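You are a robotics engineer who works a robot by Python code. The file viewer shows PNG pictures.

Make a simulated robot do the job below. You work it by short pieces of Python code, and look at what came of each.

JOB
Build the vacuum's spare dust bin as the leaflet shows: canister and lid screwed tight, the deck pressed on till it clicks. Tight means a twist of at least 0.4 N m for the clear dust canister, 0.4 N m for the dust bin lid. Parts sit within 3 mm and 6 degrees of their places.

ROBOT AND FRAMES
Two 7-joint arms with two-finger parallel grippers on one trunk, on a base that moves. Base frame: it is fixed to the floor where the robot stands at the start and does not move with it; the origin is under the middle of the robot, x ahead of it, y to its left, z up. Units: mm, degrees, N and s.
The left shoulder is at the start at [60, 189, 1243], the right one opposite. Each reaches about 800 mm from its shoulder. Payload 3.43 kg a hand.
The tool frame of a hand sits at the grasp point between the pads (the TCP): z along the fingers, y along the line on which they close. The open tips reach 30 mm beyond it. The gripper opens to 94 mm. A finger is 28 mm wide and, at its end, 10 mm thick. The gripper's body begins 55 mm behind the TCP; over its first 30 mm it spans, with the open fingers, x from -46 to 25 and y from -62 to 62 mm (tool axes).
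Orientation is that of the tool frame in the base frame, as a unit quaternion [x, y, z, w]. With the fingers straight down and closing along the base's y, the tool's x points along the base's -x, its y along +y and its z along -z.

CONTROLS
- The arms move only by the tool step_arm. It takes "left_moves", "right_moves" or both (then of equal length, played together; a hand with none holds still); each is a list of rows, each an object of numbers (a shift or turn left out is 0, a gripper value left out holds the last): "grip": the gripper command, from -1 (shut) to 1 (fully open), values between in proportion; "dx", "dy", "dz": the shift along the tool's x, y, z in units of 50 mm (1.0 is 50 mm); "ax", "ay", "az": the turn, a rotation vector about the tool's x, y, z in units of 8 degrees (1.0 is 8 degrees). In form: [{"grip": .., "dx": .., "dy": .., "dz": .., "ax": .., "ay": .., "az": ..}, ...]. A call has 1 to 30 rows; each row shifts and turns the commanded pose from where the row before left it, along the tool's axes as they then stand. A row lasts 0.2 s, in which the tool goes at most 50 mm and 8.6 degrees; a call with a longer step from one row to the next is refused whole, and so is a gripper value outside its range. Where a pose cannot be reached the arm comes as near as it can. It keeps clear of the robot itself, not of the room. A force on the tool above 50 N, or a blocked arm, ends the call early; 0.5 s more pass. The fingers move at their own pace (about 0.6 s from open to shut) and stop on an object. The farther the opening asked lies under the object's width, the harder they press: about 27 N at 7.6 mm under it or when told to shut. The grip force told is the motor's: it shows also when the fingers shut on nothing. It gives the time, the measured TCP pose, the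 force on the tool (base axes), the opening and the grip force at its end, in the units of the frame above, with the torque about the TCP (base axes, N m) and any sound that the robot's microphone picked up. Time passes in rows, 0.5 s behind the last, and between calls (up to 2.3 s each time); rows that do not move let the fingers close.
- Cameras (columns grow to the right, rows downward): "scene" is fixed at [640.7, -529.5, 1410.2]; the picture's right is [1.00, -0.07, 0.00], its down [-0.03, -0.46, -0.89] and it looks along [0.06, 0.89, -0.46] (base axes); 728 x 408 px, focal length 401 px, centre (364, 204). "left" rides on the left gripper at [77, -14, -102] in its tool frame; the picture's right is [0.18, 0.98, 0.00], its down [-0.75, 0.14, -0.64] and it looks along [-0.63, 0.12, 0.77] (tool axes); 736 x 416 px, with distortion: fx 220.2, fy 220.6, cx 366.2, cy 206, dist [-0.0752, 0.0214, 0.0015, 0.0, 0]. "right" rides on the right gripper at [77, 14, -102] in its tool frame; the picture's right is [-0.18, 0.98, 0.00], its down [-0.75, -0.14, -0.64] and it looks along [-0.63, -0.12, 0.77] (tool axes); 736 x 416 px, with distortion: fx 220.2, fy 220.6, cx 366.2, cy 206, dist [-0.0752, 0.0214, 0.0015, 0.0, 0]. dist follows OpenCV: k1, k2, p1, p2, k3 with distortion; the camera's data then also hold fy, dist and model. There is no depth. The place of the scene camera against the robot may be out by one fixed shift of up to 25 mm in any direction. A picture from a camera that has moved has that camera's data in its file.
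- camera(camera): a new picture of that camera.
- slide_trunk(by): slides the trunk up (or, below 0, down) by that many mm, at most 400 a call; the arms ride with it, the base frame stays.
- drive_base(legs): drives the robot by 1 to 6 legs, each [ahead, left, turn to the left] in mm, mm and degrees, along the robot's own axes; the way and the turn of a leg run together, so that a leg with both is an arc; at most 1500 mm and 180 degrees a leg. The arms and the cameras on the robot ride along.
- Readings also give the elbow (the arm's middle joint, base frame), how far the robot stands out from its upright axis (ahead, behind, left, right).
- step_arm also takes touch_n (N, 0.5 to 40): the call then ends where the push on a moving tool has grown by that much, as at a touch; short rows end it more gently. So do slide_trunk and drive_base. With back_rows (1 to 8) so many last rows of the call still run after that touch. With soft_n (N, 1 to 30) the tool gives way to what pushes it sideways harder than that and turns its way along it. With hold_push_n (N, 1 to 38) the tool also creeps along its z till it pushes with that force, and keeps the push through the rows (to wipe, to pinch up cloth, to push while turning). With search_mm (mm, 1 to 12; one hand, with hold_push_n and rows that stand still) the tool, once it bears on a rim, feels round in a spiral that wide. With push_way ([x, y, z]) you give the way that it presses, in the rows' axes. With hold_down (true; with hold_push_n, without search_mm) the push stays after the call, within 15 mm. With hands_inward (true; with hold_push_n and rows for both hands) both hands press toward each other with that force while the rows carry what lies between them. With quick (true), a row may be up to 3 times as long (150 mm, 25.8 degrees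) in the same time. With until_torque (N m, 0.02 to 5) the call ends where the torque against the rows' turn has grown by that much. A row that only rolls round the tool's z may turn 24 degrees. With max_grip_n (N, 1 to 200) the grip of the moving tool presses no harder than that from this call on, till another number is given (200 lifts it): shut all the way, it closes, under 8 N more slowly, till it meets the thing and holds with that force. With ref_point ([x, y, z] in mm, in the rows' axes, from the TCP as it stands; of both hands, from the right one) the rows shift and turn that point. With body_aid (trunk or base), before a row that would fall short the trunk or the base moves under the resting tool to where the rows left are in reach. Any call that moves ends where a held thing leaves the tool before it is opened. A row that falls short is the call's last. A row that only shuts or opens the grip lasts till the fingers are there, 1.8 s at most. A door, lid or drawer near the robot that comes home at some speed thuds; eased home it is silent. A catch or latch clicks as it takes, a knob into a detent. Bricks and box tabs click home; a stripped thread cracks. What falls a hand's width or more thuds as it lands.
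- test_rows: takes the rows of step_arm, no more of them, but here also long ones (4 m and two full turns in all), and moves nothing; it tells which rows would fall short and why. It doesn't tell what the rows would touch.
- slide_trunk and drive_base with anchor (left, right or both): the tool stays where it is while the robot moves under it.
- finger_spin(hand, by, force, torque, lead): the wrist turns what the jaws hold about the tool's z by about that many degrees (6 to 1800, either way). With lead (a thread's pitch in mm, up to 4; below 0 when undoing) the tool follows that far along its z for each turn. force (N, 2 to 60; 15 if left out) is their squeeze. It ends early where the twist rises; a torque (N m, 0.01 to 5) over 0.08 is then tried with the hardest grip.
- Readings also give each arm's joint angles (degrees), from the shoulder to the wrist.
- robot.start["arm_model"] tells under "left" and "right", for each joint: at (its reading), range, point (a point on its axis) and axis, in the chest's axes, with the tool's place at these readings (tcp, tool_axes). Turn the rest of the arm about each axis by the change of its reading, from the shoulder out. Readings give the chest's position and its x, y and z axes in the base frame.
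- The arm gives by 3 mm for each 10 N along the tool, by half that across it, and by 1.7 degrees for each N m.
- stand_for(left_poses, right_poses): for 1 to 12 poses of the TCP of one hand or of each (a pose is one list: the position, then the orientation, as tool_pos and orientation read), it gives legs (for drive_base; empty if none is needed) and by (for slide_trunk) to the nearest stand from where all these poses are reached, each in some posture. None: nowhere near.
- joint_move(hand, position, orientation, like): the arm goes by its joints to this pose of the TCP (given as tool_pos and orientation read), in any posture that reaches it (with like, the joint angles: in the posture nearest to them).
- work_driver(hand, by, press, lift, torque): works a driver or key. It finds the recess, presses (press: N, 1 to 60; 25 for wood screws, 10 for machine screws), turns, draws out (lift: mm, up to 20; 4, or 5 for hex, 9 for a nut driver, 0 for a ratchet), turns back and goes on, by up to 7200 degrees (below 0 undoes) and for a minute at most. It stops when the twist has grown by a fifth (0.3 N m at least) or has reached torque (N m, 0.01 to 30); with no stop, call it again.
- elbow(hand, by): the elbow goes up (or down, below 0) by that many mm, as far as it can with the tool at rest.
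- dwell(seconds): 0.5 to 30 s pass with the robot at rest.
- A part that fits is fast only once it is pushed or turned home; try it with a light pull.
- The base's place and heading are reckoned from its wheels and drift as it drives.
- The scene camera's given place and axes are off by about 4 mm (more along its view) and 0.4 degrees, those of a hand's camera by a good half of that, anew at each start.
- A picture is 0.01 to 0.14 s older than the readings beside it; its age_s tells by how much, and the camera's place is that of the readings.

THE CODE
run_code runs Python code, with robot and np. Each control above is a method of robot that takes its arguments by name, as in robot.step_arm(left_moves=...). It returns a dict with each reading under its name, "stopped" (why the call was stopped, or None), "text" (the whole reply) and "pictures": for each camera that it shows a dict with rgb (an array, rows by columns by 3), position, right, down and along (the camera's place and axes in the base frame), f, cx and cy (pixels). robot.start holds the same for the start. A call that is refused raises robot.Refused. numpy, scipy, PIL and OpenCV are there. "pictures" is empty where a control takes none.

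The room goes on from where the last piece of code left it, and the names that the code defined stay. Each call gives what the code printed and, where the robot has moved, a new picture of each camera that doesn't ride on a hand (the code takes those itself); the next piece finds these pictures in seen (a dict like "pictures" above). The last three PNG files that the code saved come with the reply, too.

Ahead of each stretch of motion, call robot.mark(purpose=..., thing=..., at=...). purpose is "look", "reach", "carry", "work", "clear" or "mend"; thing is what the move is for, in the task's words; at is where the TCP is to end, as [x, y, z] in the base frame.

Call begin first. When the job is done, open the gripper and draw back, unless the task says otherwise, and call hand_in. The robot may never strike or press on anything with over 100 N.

Request:
begin()

```text
The code runs in /workdir/runs/start0.
time: 0.0
left_tool_pos: [322.6, 433.4, 1125.6]
left_orientation: [0.0, 1.0, 0.0, 0.0]
left_contact_force: [-0.6, 0.0, 0.1]
left_moment: [0.03, -0.04, -0.02]
left_finger_gap: 94.2
left_grasp_force: 0.0
left_joint angles: [43.0, 16.0, 14.6, 108.7, 0.0, 40.7, -42.9]
left_elbow: [172.0, 291.9, 1515.0]
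right_tool_pos: [328.4, -119.8, 1098.6]
right_orientation: [0.0, 1.0, 0.0, 0.0]
right_contact_force: [-0.1, 0.4, 0.6]
right_moment: [0.02, 0.0, -0.01]
right_finger_gap: 93.8
right_grasp_force: 0.1
right_joint angles: [-14.3, 9.4, 15.2, 128.6, 0.0, 26.7, 14.3]
right_elbow: [180.1, -159.0, 1528.0]
trunk travel left (down, up): [-815.0, 175.0]
robot x, y, heading: [-0.6, -1.3, 0.1]
stands out: [378.0, 230.0, 495.0, 268.0]
chest position: [0.7, 1.8, 1241.8]
chest axes: [[1.0, 0.0, -0.001], [0.0, 1.0, -0.0009], [0.001, 0.0009, 1.0]]
at 0 s; pictures: scene
```

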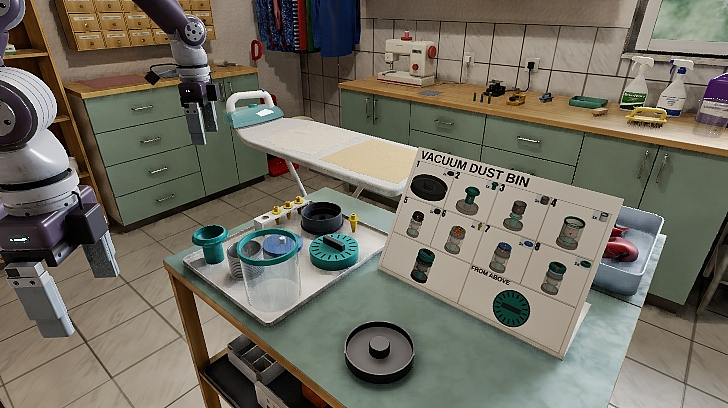

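```python
from PIL import Image
import cv2, json
print(robot.start.keys())
print(robot.start['arm_model'])
def save(p,name,box=None,s=1):
    im=Image.fromarray(p['rgb'] if isinstance(p,dict) else p)
    if box: im=im.crop(box)
    if s!=1: im=im.resize((int(im.width*s),int(im.height*s)),Image.LANCZOS)
    im.save(name)
S0=robot.start['pictures']['scene']
print({k:v for k,v in S0.items() if k!='rgb'})
L0=robot.camera(camera='left')['pictures']['left']
R0=robot.camera(camera='right')['pictures']['right']
print({k:v for k,v in L0.items() if k!='rgb'})
save(S0,'a.png',(370,135,630,365),5)
save(L0,'b.png',None,2)
save(R0,'c.png',None,2)
```

```text
dict_keys(['stopped', 'text', 'time', 'left_tool_pos', 'left_orientation', 'left_contact_force', 'left_moment', 'left_finger_gap', 'left_grasp_force', 'left_joint angles', 'left_elbow', 'right_tool_pos', 'right_orientation', 'right_contact_force', 'right_moment', 'right_finger_gap', 'right_grasp_force', 'right_joint angles', 'right_elbow', 'trunk travel left (down, up)', 'robot x, y, heading', 'stands out', 'chest position', 'chest axes', 'pictures', 'arm_model'])
{'left': {'at': [42.97, 16.04, 14.59, 108.68, -0.05, 40.66, -42.92], 'range': [[-129.0, 129.0], [-18.0, 155.0], [-26.0, 95.0], [2.0, 147.0], [-164.0, 164.0], [-115.0, 55.0], [-172.0, 172.0]], 'point': [[58.9, 187.9, -99.4], [58.8, 187.8, 0.6], [90.7, 217.5, 153.3], [171.7, 292.9, 272.3], [232.2, 349.3, 229.4], [320.1, 431.2, 90.1], [320.2, 431.3, 20.1]], 'axis': [[-0.001, -0.0009, 1.0], [-0.6816, 0.7317, 0.0], [-0.6816, 0.7317, 0.0], [-0.6816, 0.7317, 0.0], [-0.4778, -0.4451, 0.7574], [-0.6811, 0.7322, 0.0005], [-0.0011, -0.0017, 1.0]], 'slides': [False, False, False, False, False, False, False], 'tcp': [320.3, 431.5, -114.9], 'tool_axes': [[-1.0, -0.0002, -0.0011], [-0.0002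, 1.0, 0.0017], [0.0011, 0.0017, -1.0]]}, 'right': {'at': [-14.3, 9.37, 15.25, 128.64, -0.01, 26.74, 14.31], 'range': [[-129.0, 129.0], [-18.0, 155.0], [-26.0, 95.0], [2.0, 147.0], [-164.0, 164.0], [-115.0, 55.0], [-172.0, 172.0]], 'point': [[58.9, -189.8, -99.7], [58.8, -189.9, 0.3], [83.7, -183.6, 157.0], [178.2, -159.6, 287.0], [246.0, -142.3, 225.4], [326.4, -121.7, 61.2], [326.4, -121.7, -8.8]], 'axis': [[0.001, 0.0009, -1.0], [-0.247, 0.969, 0.0006], [-0.247, 0.969, 0.0006], [-0.247, 0.969, 0.0006], [0.437, 0.1119, -0.8925], [-0.2472, 0.969, 0.0005], [0.0011, 0.0008, -1.0]], 'slides': [False, False, False, False, False, False, False], 'tcp': [326.6, -121.6, -143.8], 'tool_axes': [[-1.0, 0.0, -0.0011], [0.0, 1.0, 0.0008], [0.0011, 0.0008, -1.0]]}}
{'position': array([ 640.7, -529.5, 1410.2]), 'right': array([ 0.9977, -0.0673,  0.    ]), 'down': array([-0.031 , -0.46  , -0.8874]), 'along': array([ 0.0597,  0.8853, -0.4611]), 'f': 400.6, 'cx': 364.0, 'cy': 204.0, 'age_s': 0.112}
{'position': array([ 247.4,  420.6, 1227.9]), 'right': array([-1.845e-01,  9.829e-01,  6.000e-04]), 'down': array([0.7537, 0.1411, 0.6419]), 'along': array([ 0.6308,  0.1188, -0.7668]), 'f': 220.2, 'cx': 366.2, 'cy': 206.0, 'fy': 220.6, 'dist': array([-0.0752,  0.0214,  0.0015,  0.    ,  0.    ]), 'model': 'radial', 'age_s': 0.114}
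at 0 s; pictures: a.png, b.png, c.png
```

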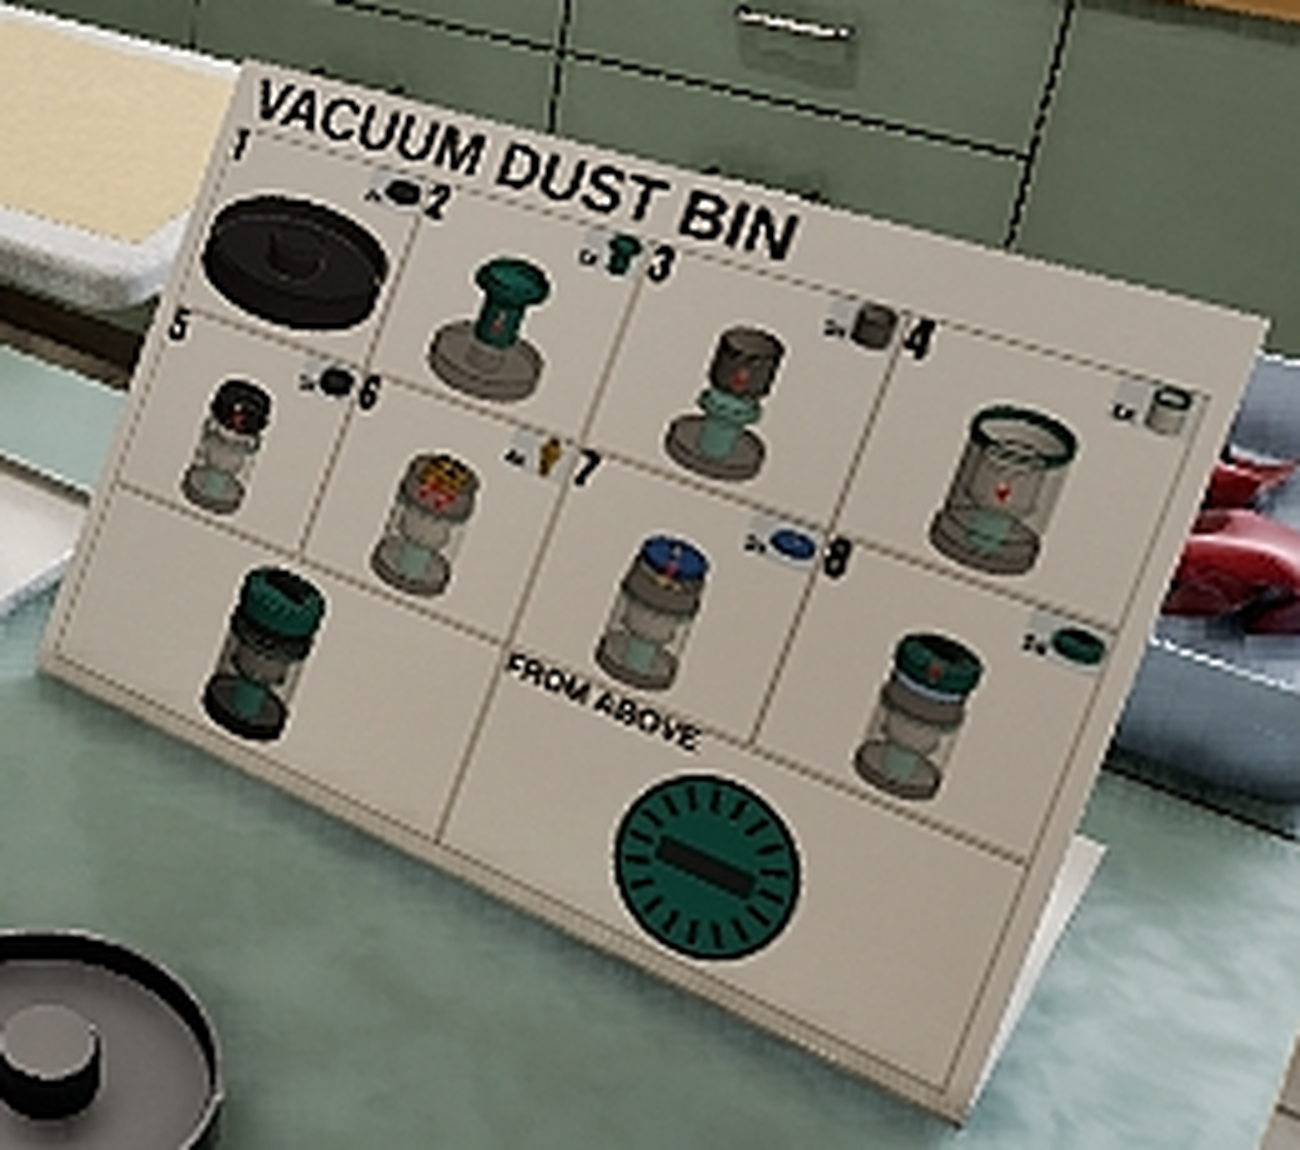

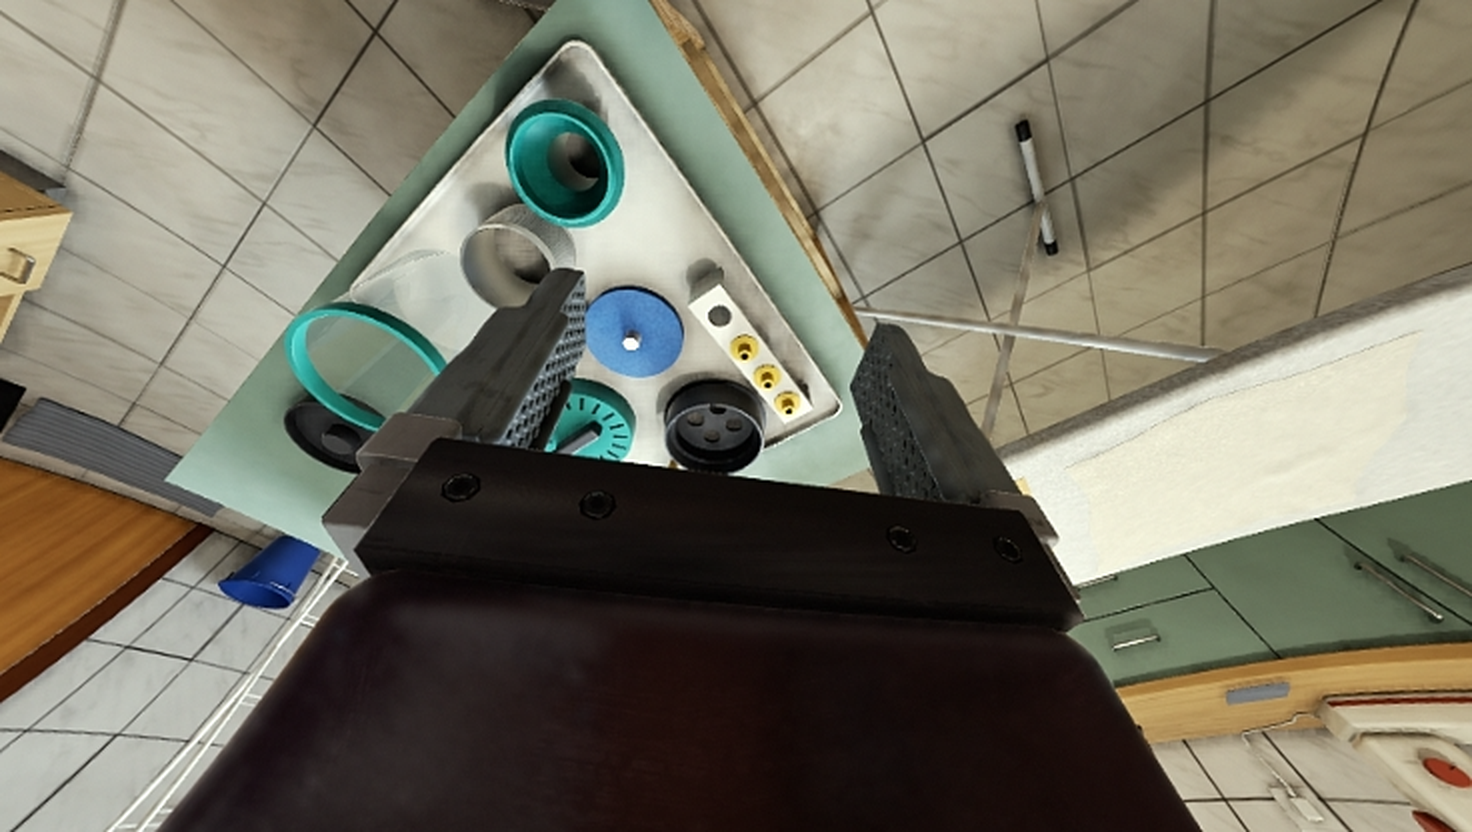

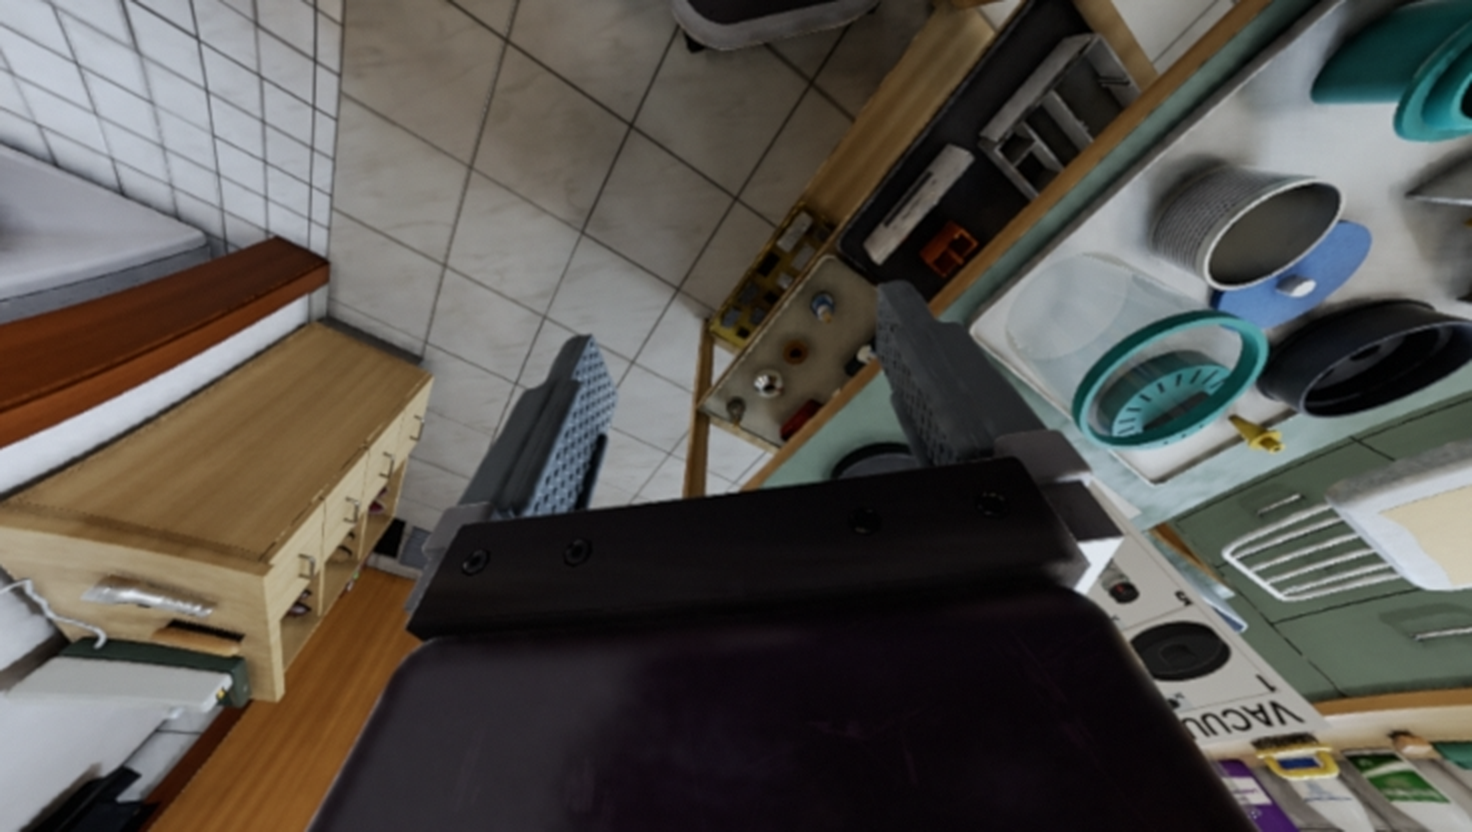

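```python
def avg(cam,n=6):
    ps=[robot.camera(camera=cam)['pictures'][cam] for _ in range(n)]
    p=dict(ps[-1]); p['rgb']=np.mean([q['rgb'].astype(float) for q in ps],0).round().astype(np.uint8)
    return p
S0=avg('scene');L0=avg('left');R0=avg('right')
save(S0,'a.png',(170,185,430,400),6)
save(L0,'b.png',(120,10,440,250),5)
save(R0,'c.png',(470,0,736,260),5)
```

```text
at 0 s; pictures: a.png, b.png, c.png
```

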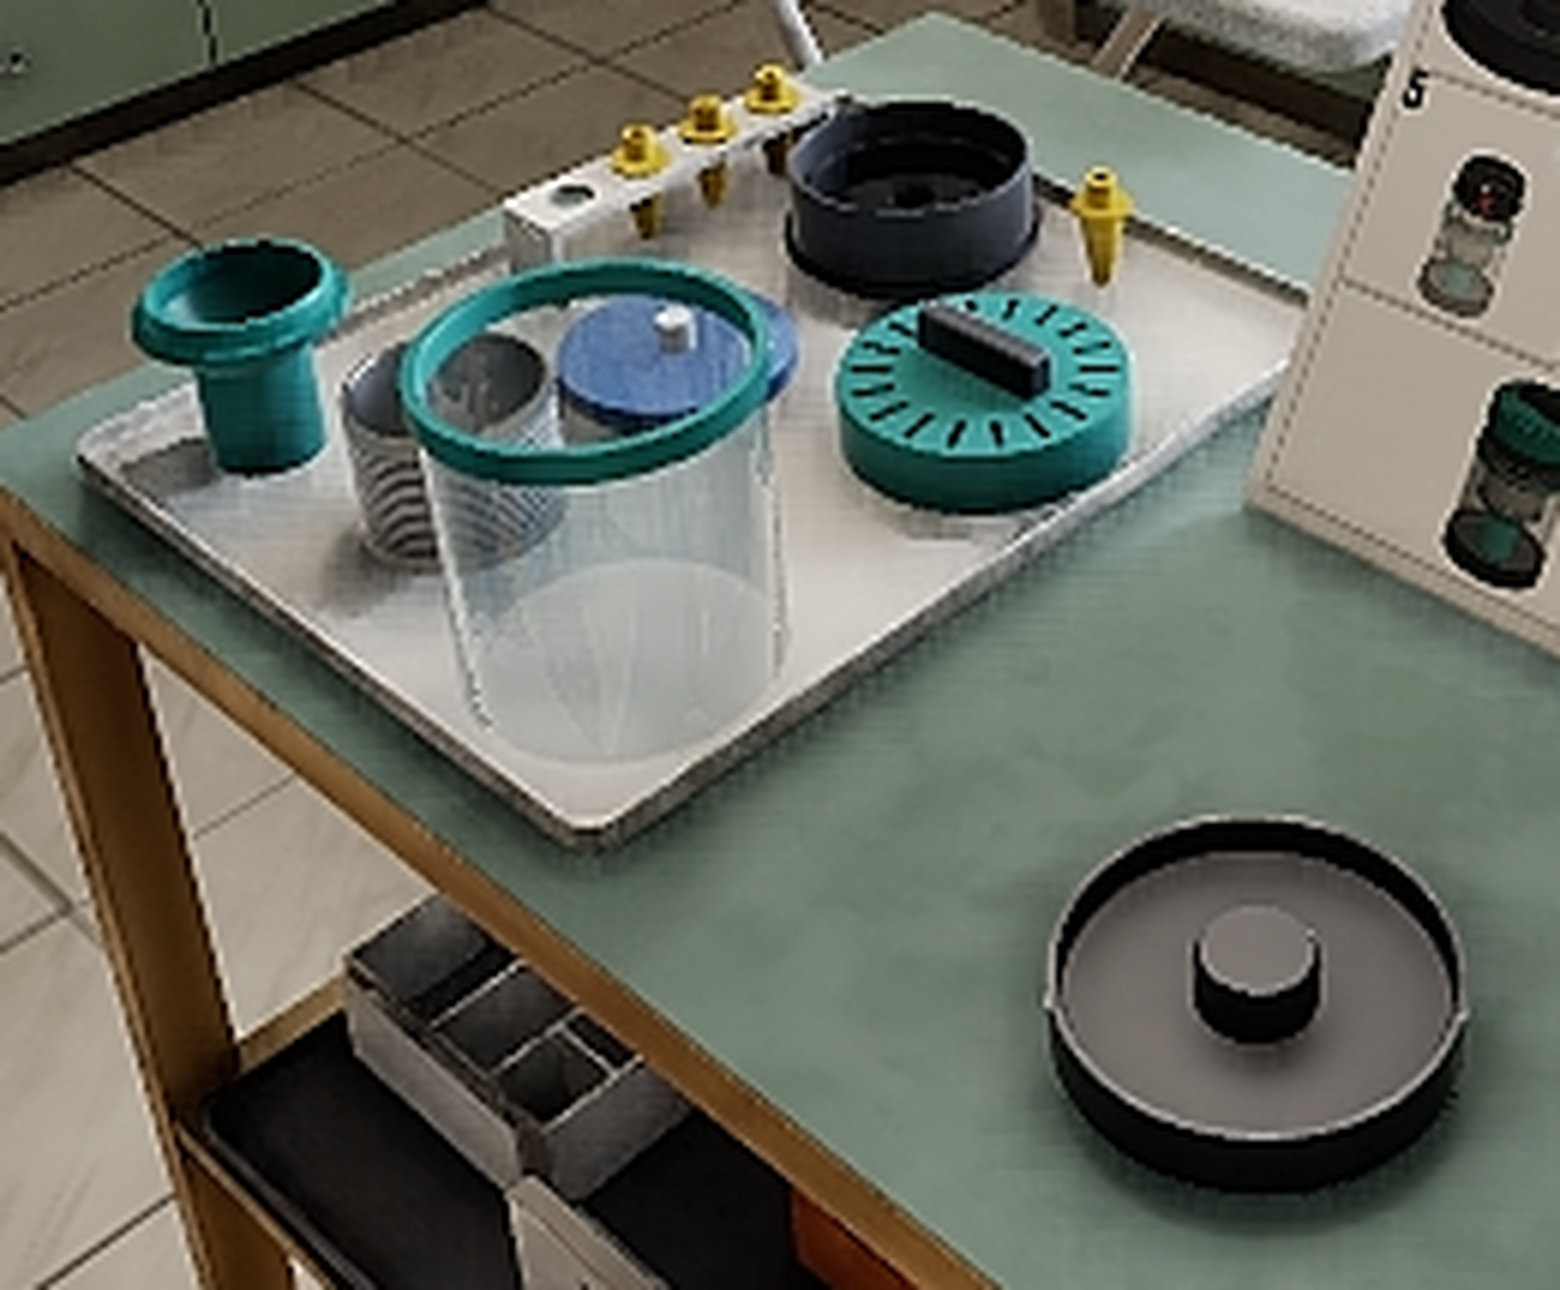

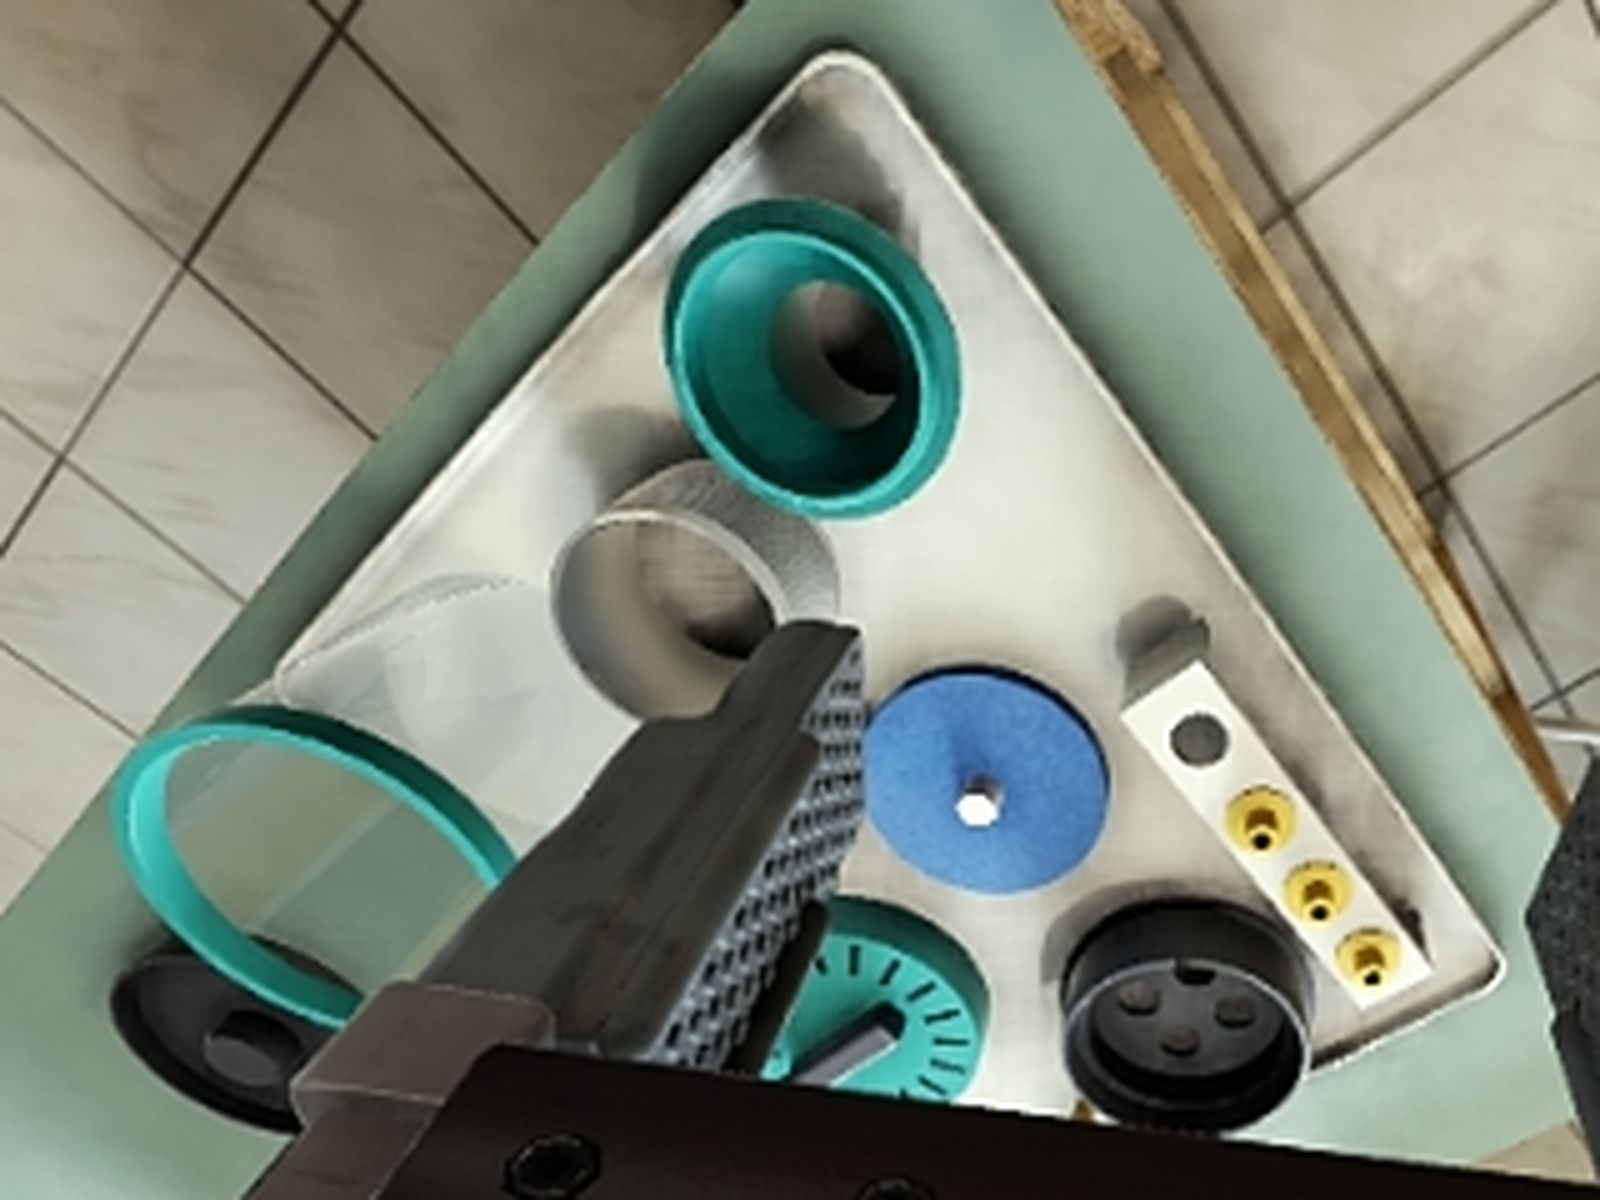

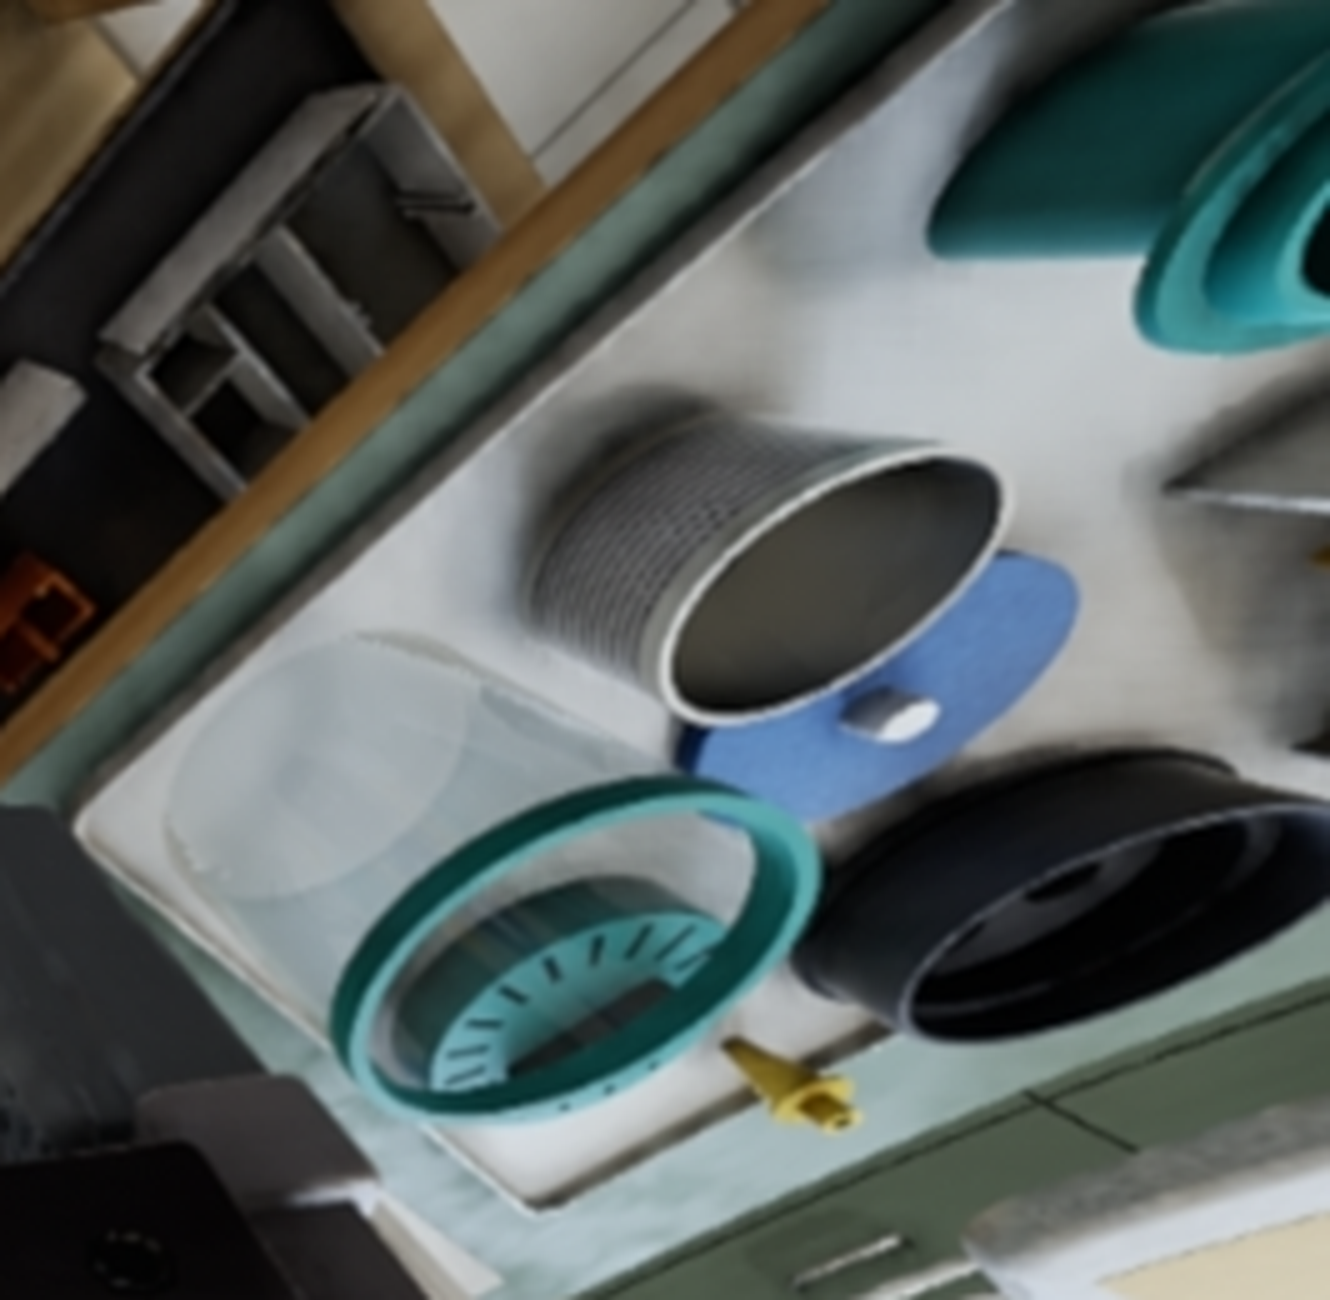

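```python
S0=avg('scene',16)
src=np.float32([[370+245/5,135+62/5],[370+1270/5,135+320/5],[370+960/5,135+1115/5],[370+38/5,135+665/5]])-0.5
W,H=2400,1800
M=cv2.getPerspectiveTransform(src,np.float32([[0,0],[W,0],[W,H],[0,H]]))
im=cv2.warpPerspective(S0['rgb'],M,(W,H),flags=cv2.INTER_LANCZOS4)
im=(255*(im/255.)**0.7).astype(np.uint8)
save(im,'a.png',(0,150,1250,1250),1.2)
save(im,'b.png',(1150,150,2400,1250),1.2)
save(im,'c.png',(0,1150,2400,1800),0.7)
```

```text
at 0 s; pictures: a.png, b.png, c.png
```

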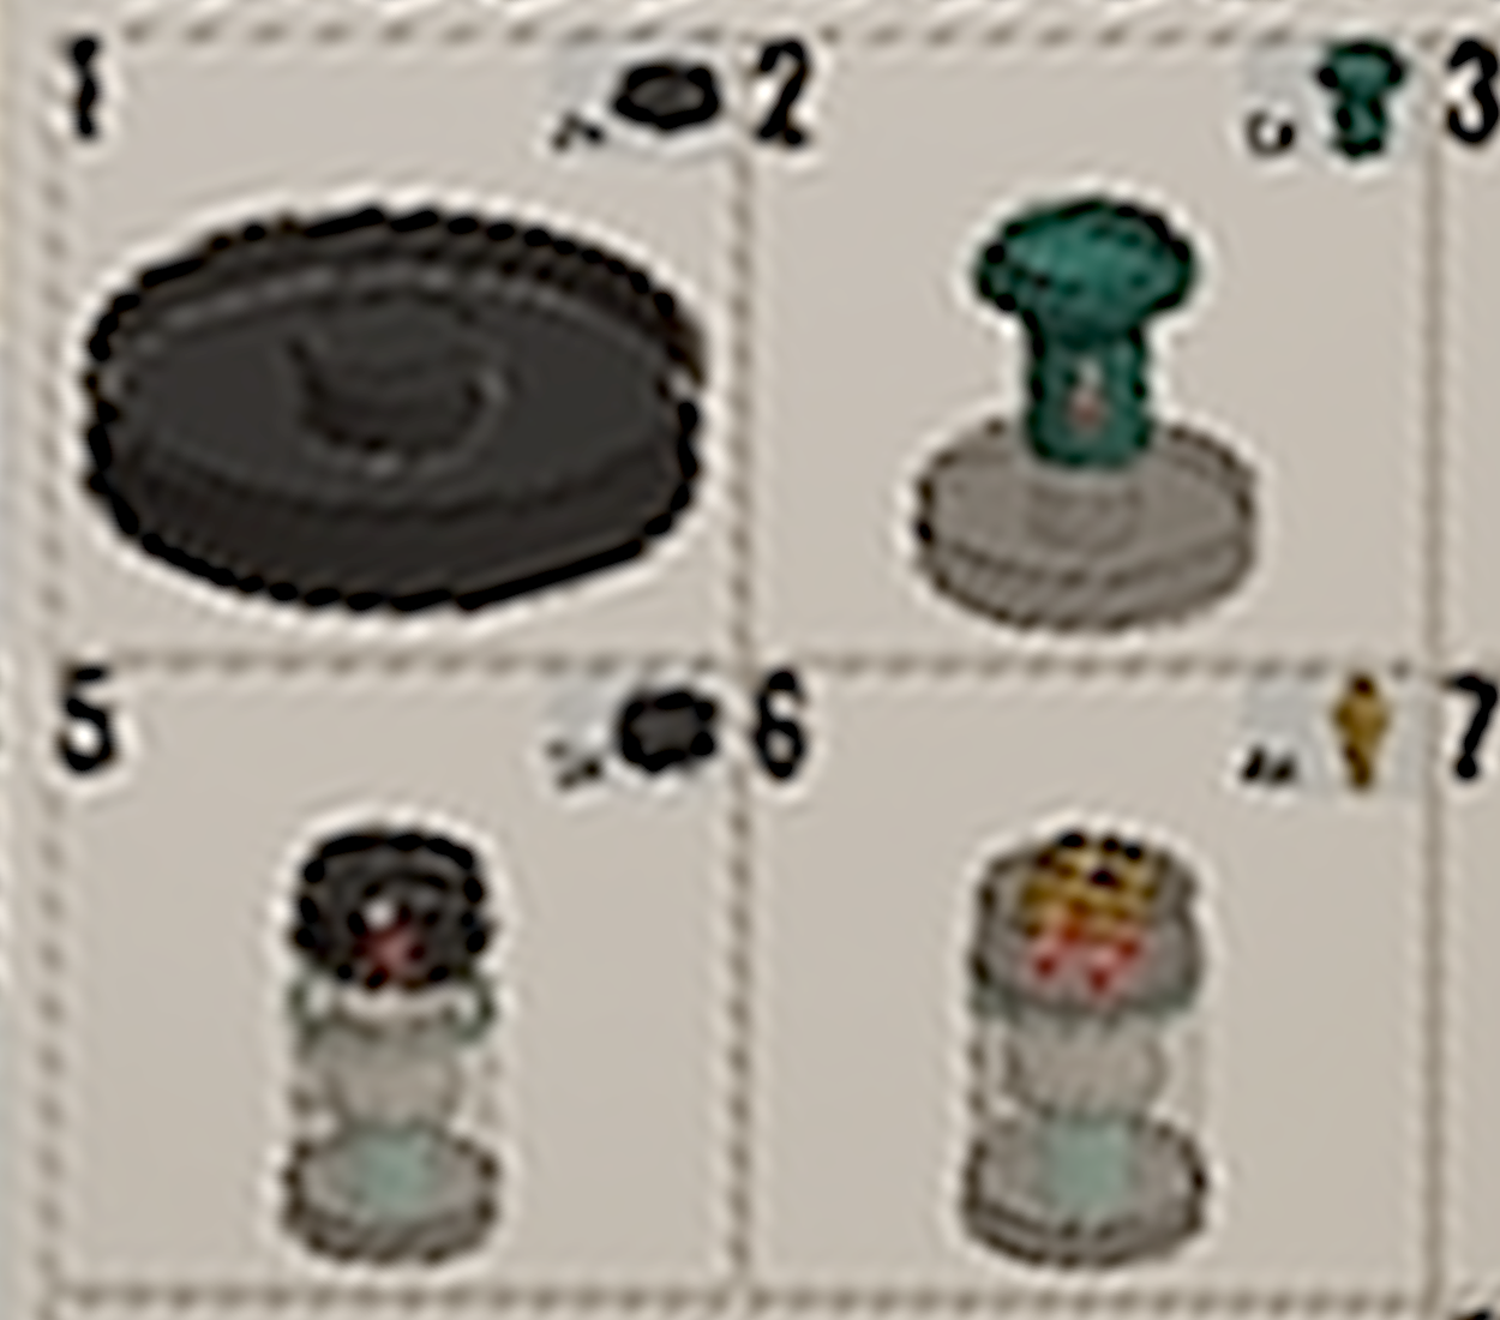

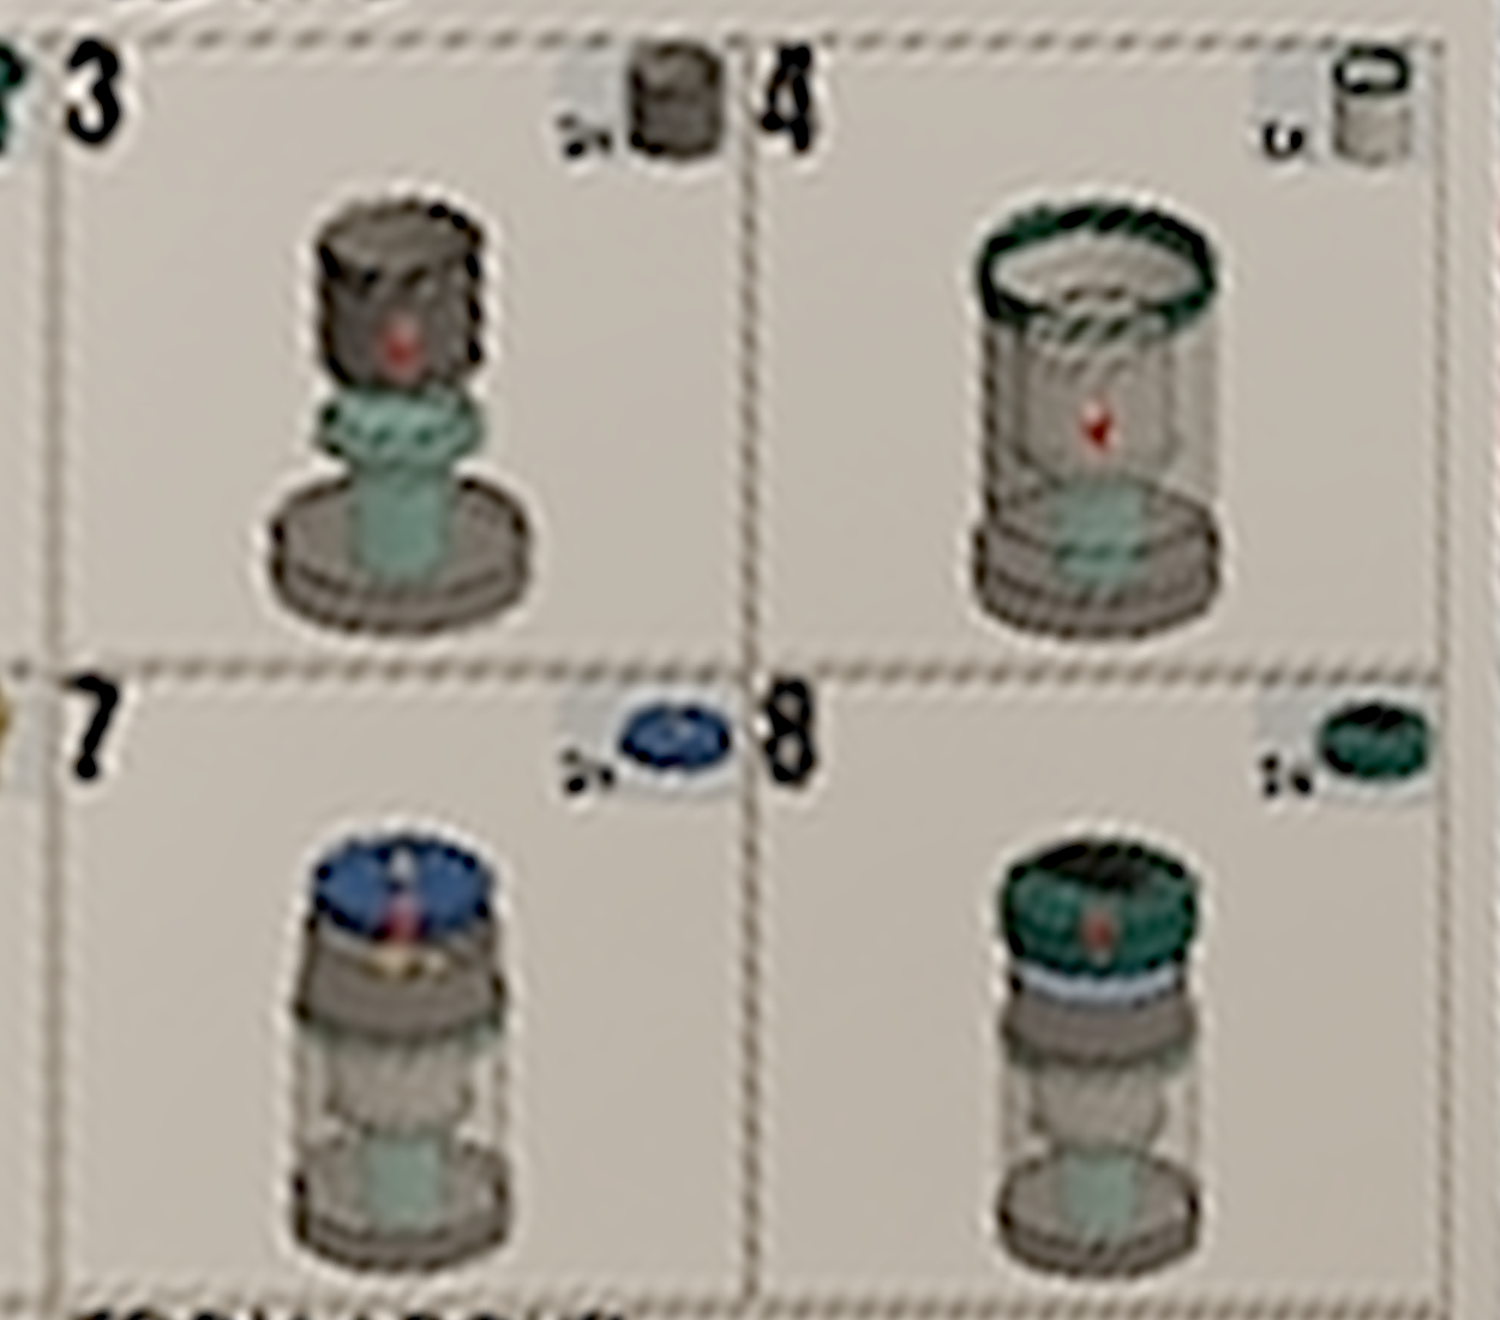

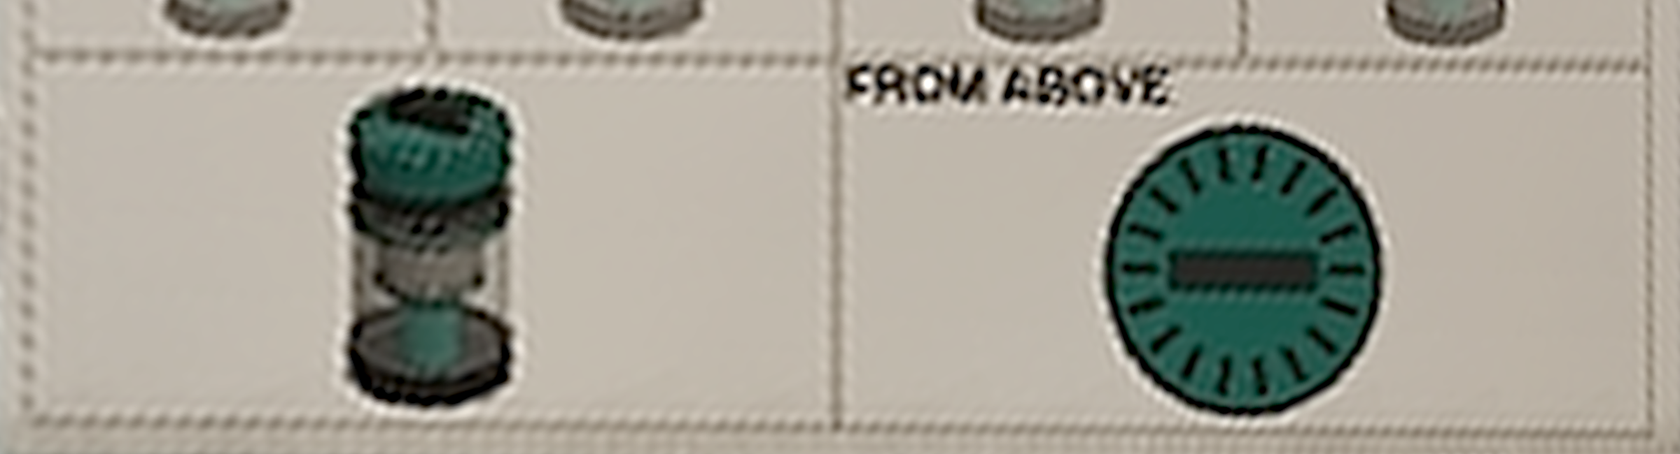

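```python
from scipy.spatial.transform import Rotation as Rot, Slerp
from scipy.optimize import least_squares
from scipy import ndimage as ndi
np.set_printoptions(precision=2,suppress=True,linewidth=160)
def Kof(p): return np.array([[p['f'],0,p['cx']],[0,p.get('fy',p['f']),p['cy']],[0,0,1.]])
def Rof(p):
    R=np.array([p['right'],p['down'],p['along']],float).T
    u,s,v=np.linalg.svd(R); return u@v
def proj(p,X):
    X=np.atleast_2d(X).astype(float); c=(X-p['position'])@Rof(p)
    x=c[:,0]/c[:,2]; y=c[:,1]/c[:,2]
    if 'dist' in p:
        k1,k2,p1,p2,k3=p['dist']; r2=x*x+y*y; g=1+k1*r2+k2*r2*r2
        x,y=x*g+2*p1*x*y+p2*(r2+2*x*x), y*g+p1*(r2+2*y*y)+2*p2*x*y
    return np.c_[p['f']*x+p['cx'],p.get('fy',p['f'])*y+p['cy']]
def ray(p,uv):
    uv=np.atleast_2d(uv).astype(float)
    n=cv2.undistortPointsIter(uv[:,None,:],Kof(p),np.array(p.get('dist',np.zeros(5)),float),None,None,(3,100,1e-9))[:,0]
    d=np.c_[n,np.ones(len(n))]@Rof(p).T
    return d/np.linalg.norm(d,axis=1)[:,None]
def onz(p,uv,z):
    d=ray(p,uv); t=(z-p['position'][2])/d[:,2]; return p['position']+d*t[:,None]
def tri(obs):
    A=np.zeros((3,3));b=np.zeros(3)
    for p,uv in obs:
        d=ray(p,uv)[0];P=np.eye(3)-np.outer(d,d);A+=P;b+=P@p['position']
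    X=np.linalg.solve(A,b)
    return X,[ (proj(p,X)[0]-uv).round(1) for p,uv in obs]
def cs(u,v): return np.array([170+u/6-.5,185+v/6-.5])
def cl(u,v): return np.array([120+u/5-.5,10+v/5-.5])
def cr(u,v): return np.array([470+u/5-.5,v/5-.5])
pts={'knob':[(S0,cs(675,315)),(L0,cl(977,808)),(R0,cr(910,720))],
'cone4':[(S0,cs(1100,176)),(R0,cr(841,1120))],
'cone4tip':[(S0,cs(1102,283)),(R0,cr(730,1045))],
'cone1':[(S0,cs(638,132)),(L0,cl(1262,838))],
'cone2':[(S0,cs(706,102)),(L0,cl(1319,909))],
'cone3':[(S0,cs(770,72)),(L0,cl(1371,975))],
'rack':[(S0,cs(503,203)),(L0,cl(1199,660))],
'rack2':[(S0,cs(549,233)),(L0,cl(1121,714))],
'traycorner':[(S0,cs(585,828)),(L0,cl(277,680)),(R0,cr(75,825))],
'spigot':[(S0,cs(1255,948)),(L0,cl(245,1058))]}
for k,o in pts.items():
    print(k,*tri(o))
    if len(o)==3: print('   LR',*tri(o[1:]))
```

```text
knob [488.33 362.16 853.27] [array([0.1, 1.3]), array([-0.4,  0.9]), array([ 3.4, -0.8])]
   LR [490.11 362.07 849.28] [array([-0.1,  0.6]), array([ 0. , -0.7])]
cone4 [674.26 420.44 882.26] [array([-0.1,  1.4]), array([2.4, 1.1])]
cone4tip [674.39 417.57 829.68] [array([-0.1,  0.7]), array([1. , 0.4])]
cone1 [460.3  471.9  887.87] [array([-0.6,  0.5]), array([0.3, 1.1])]
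cone2 [488.43 500.16 887.56] [array([-0.7,  0.7]), array([0.4, 1.4])]
cone3 [516.41 528.46 888.15] [array([-0.7,  0.8]), array([0.4, 1.4])]
rack [402.91 438.33 872.02] [array([-0.4,  0.2]), array([0.2, 0.7])]
rack2 [427.87 414.22 869.9 ] [array([-0.1,  0.1]), array([0. , 0.2])]
traycorner [489.87  78.71 834.5 ] [array([0.5, 0.3]), array([-0.8,  1.2]), array([ 0.5, -1.8])]
   LR [491.27  78.35 832.83] [array([-0.1,  1.5]), array([-0.1, -1.5])]
spigot [701.81  -0.88 847.77] [array([-0.7,  0.7]), array([0.3, 0.7])]
at 0 s; pictures: none, as the robot has not moved
```

```python
def circ(c,r,n=90,a0=0,a1=360):
    a=np.radians(np.linspace(a0,a1,n)); return np.c_[c[0]+r*np.cos(a),c[1]+r*np.sin(a),np.full(n,c[2])]
def cres(p,uv,c,r):
    P=onz(p,uv,c[2]); d=P[:,:2]-c[:2]; a=np.arctan2(d[:,1],d[:,0])
    for it in range(3):
        f=lambda a: proj(p,np.c_[c[0]+r*np.cos(a),c[1]+r*np.sin(a),np.full(len(a),c[2])])
        q=f(a); t=(f(a+1e-4)-q)/1e-4
        a=a+np.clip(((uv-q)*t).sum(1)/(t*t).sum(1),-.2,.2)
    t/=np.linalg.norm(t,axis=1)[:,None]
    return (uv-q)[:,0]*t[:,1]-(uv-q)[:,1]*t[:,0]
def fitc(obs,x0,z=None,r=None):
    def un(x): return np.array([x[0],x[1],x[2] if z is None else z]),(x[3] if r is None else r)
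    s=least_squares(lambda x:np.concatenate([cres(p,np.array(uv),*un(x)) for p,uv in obs]),x0,loss='soft_l1',f_scale=.5)
    c,rr=un(s.x); return np.r_[c,rr],np.sqrt(np.mean(s.fun**2))
def A(f,l): return np.array([f(*q) for q in l])
C={}
C['can_top']=fitc([(S0,A(cs,[(400,385),(450,310),(530,272),(630,257),(720,280),(770,335),(740,400),(660,445),(560,460),(460,445)])),
 (L0,A(cl,[(112,810),(150,745),(240,725),(350,755),(450,825),(150,920),(250,995),(330,1028)])),
 (R0,A(cr,[(350,1050),(420,945),(560,845),(720,795),(815,850),(780,965),(650,1070),(480,1122),(380,1100)]))],[490,160,950,55])
C['mesh_top']=fitc([(S0,A(cs,[(342,395),(380,350),(480,332),(550,365),(520,415),(380,435)])),
 (L0,A(cl,[(550,590),(580,530),(640,507),(720,530),(785,605),(580,675),(630,712)])),
 (R0,A(cr,[(655,680),(700,585),(800,495),(920,447),(1012,495),(960,600),(850,685),(730,728)]))],[420,250,900,35])
C['fun_top']=fitc([(S0,A(cs,[(150,305),(190,260),(260,238),(320,252),(338,280),(300,322),(230,338),(170,328)])),
 (L0,A(cl,[(672,340),(700,262),(775,228),(860,260),(915,330),(930,410),(895,480),(825,505),(750,480),(690,410)]))],[330,270,900,32])
C['fun_fl']=fitc([(S0,A(cs,[(131,322),(160,355),(230,365),(300,345),(352,292)])),
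 (L0,A(cl,[(662,320),(700,230),(790,196),(880,230),(945,310),(962,400),(925,485),(850,520)]))],[330,270,900,36])
C['deck_top']=fitc([(S0,A(cs,[(788,165),(830,118),(910,100),(1000,115),(1033,155),(990,198),(910,215),(820,200)])),
 (L0,A(cl,[(1062,1030),(1100,975),(1180,957),(1260,985),(1310,1050),(1280,1110),(1130,1115)])),
 (R0,A(cr,[(902,1010),(960,920),(1100,845),(1260,803),(1300,910),(1150,1000),(980,1045)]))],[570,460,870,50])
C['filt_top']=fitc([(S0,A(cs,[(556,365),(600,312),(680,295),(798,340),(700,410),(620,415)])),
 (L0,A(cl,[(880,710),(960,672),(1060,705),(1108,790),(1075,865),(1000,895),(900,860)])),
 (R0,A(cr,[(1030,555),(1080,605),(1030,690),(930,770),(820,820),(700,745)]))],[490,362,840,45])
C['lid_top']=fitc([(S0,A(cs,[(836,385),(880,318),(980,292),(1080,310),(1130,365),(1085,430),(980,458),(880,440)])),
 (L0,A(cl,[(850,922),(920,950),(975,1010),(982,1070)])),
 (R0,A(cr,[(432,1060),(490,985),(590,925),(680,912),(640,1085)]))],[600,290,860,52])
C['base_top']=fitc([(S0,A(cs,[(1047,990),(1090,880),(1170,828),(1250,815),(1370,845),(1445,920),(1467,1000),(1410,1095),(1270,1142),(1130,1105)])),
 (L0,A(cl,[(110,1000),(135,960),(150,1065),(220,1112),(285,1132)]))],[702,0,845,56])
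for k,v in C.items(): print(k,v)
print('table',onz(S0,[[163,262],[326,187],[335,400],[666,236],[612,400]],822))
print('leaf',onz(S0,[[377.5,267.5],[561.5,358],[590,304]],822))
print('canbot',fitc([(S0,A(cs,[(490,725),(560,762),(640,762),(730,725),(783,655),(720,575),(620,560),(510,605)])),(R0,A(cr,[(165,820),(230,700),(370,630),(475,690),(400,820),(250,900)]))],[490,160,830,52]))
print('funbot',fitc([(S0,A(cs,[(215,460),(260,475),(310,462),(326,440)])),(R0,A(cr,[(928,235),(960,170),(1020,105),(1120,30)]))],[330,270,830,20],z=827))
print('spig',fitc([(S0,A(cs,[(1196,950),(1220,912),(1255,903),(1300,920),(1316,950),(1290,985),(1255,994),(1215,982)]))],[702,0,848,15],z=848))
```

```text
can_top (array([490.7 , 174.79, 957.24,  60.46]), np.float64(1.266635508534391))
mesh_top (array([417.17, 266.17, 884.87,  39.91]), np.float64(1.651749221025316))
fun_top (array([326.46, 317.74, 903.96,  34.37]), np.float64(0.5421096389342384))
fun_fl (array([-46257.64,  85240.59,    879.27,  96850.5 ]), np.float64(14.06474250107142))
deck_top (array([586.83, 461.95, 871.74,  56.03]), np.float64(1.4525548051239658))
filt_top (array([489.55, 361.27, 836.4 ,  51.  ]), np.float64(0.8255781209040114))
lid_top (array([619.48, 310.77, 854.94,  62.15]), np.float64(0.96102038079994))
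base_top (array([703.2 ,  -1.16, 841.54,  63.89]), np.float64(0.48586685963389603))
table [[ 196.33  321.05  822.  ]
 [ 594.    736.38  822.  ]
 [ 622.51  -92.48  822.  ]
 [1535.68  352.75  822.  ]
 [1075.8  -123.04  822.  ]]
leaf [[ 727.13  262.44  822.  ]
 [1036.42  -34.32  822.  ]
 [1170.53  101.77  822.  ]]
canbot (array([490.39, 171.61, 829.47,  56.3 ]), np.float64(0.9098408593536853))
funbot (array([-17857.62, -59703.93,    827.  ,  62699.02]), np.float64(3.214849478573754))
spig (array([703.45,   0.6 , 848.  ,  18.08]), np.float64(0.12578826012340485))
at 0 s; pictures: none, as the robot has not moved
```

```python
def Rdown(yaw): return Rot.from_euler('z',yaw,degrees=True)*Rot.from_quat([0,1,0,0])
def pose(p,yaw): return list(map(float,p))+list(Rdown(yaw).as_quat())
LP=[pose([326,318,900],40),pose([417,266,880],40),pose([490,174,970],40),pose([490,174,1130],40),pose([587,462,880],40),pose([516,528,900],40),pose([674,420,895],40),pose([703,0,900],0),pose([703,0,1130],0)]
r=robot.stand_for(left_poses=LP); print(r['text'])
r=robot.stand_for(left_poses=LP,right_poses=[pose([680,-60,870],40)]); print(r['text'])
print(onz(R0,[[337,8],[352,25],[436,3]],150))
print(onz(R0,[[337,8],[352,25],[436,3]],250))
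save(S0,'a.png',(0,150,140,350),7)
save(S0,'b.png',(135,20,245,160),10)
g=(255*(L0['rgb']/255.)**0.6).astype(np.uint8)
save(g,'c.png',(150,110,560,330),4)
```

```text
legs: [[225.0, -75.0, 0.0], [0.0, 0.0, -30.0]]
by: 0.0
legs: [[225.0, -150.0, 0.0]]
by: 0.0
[[ 166.32 -200.52  150.  ]
 [ 226.37 -157.71  150.  ]
 [ 217.36  157.06  150.  ]]
[[ 174.51 -191.56  250.  ]
 [ 228.85 -152.82  250.  ]
 [ 220.69  132.01  250.  ]]
at 0 s; pictures: scene, a.png, b.png, c.png
```

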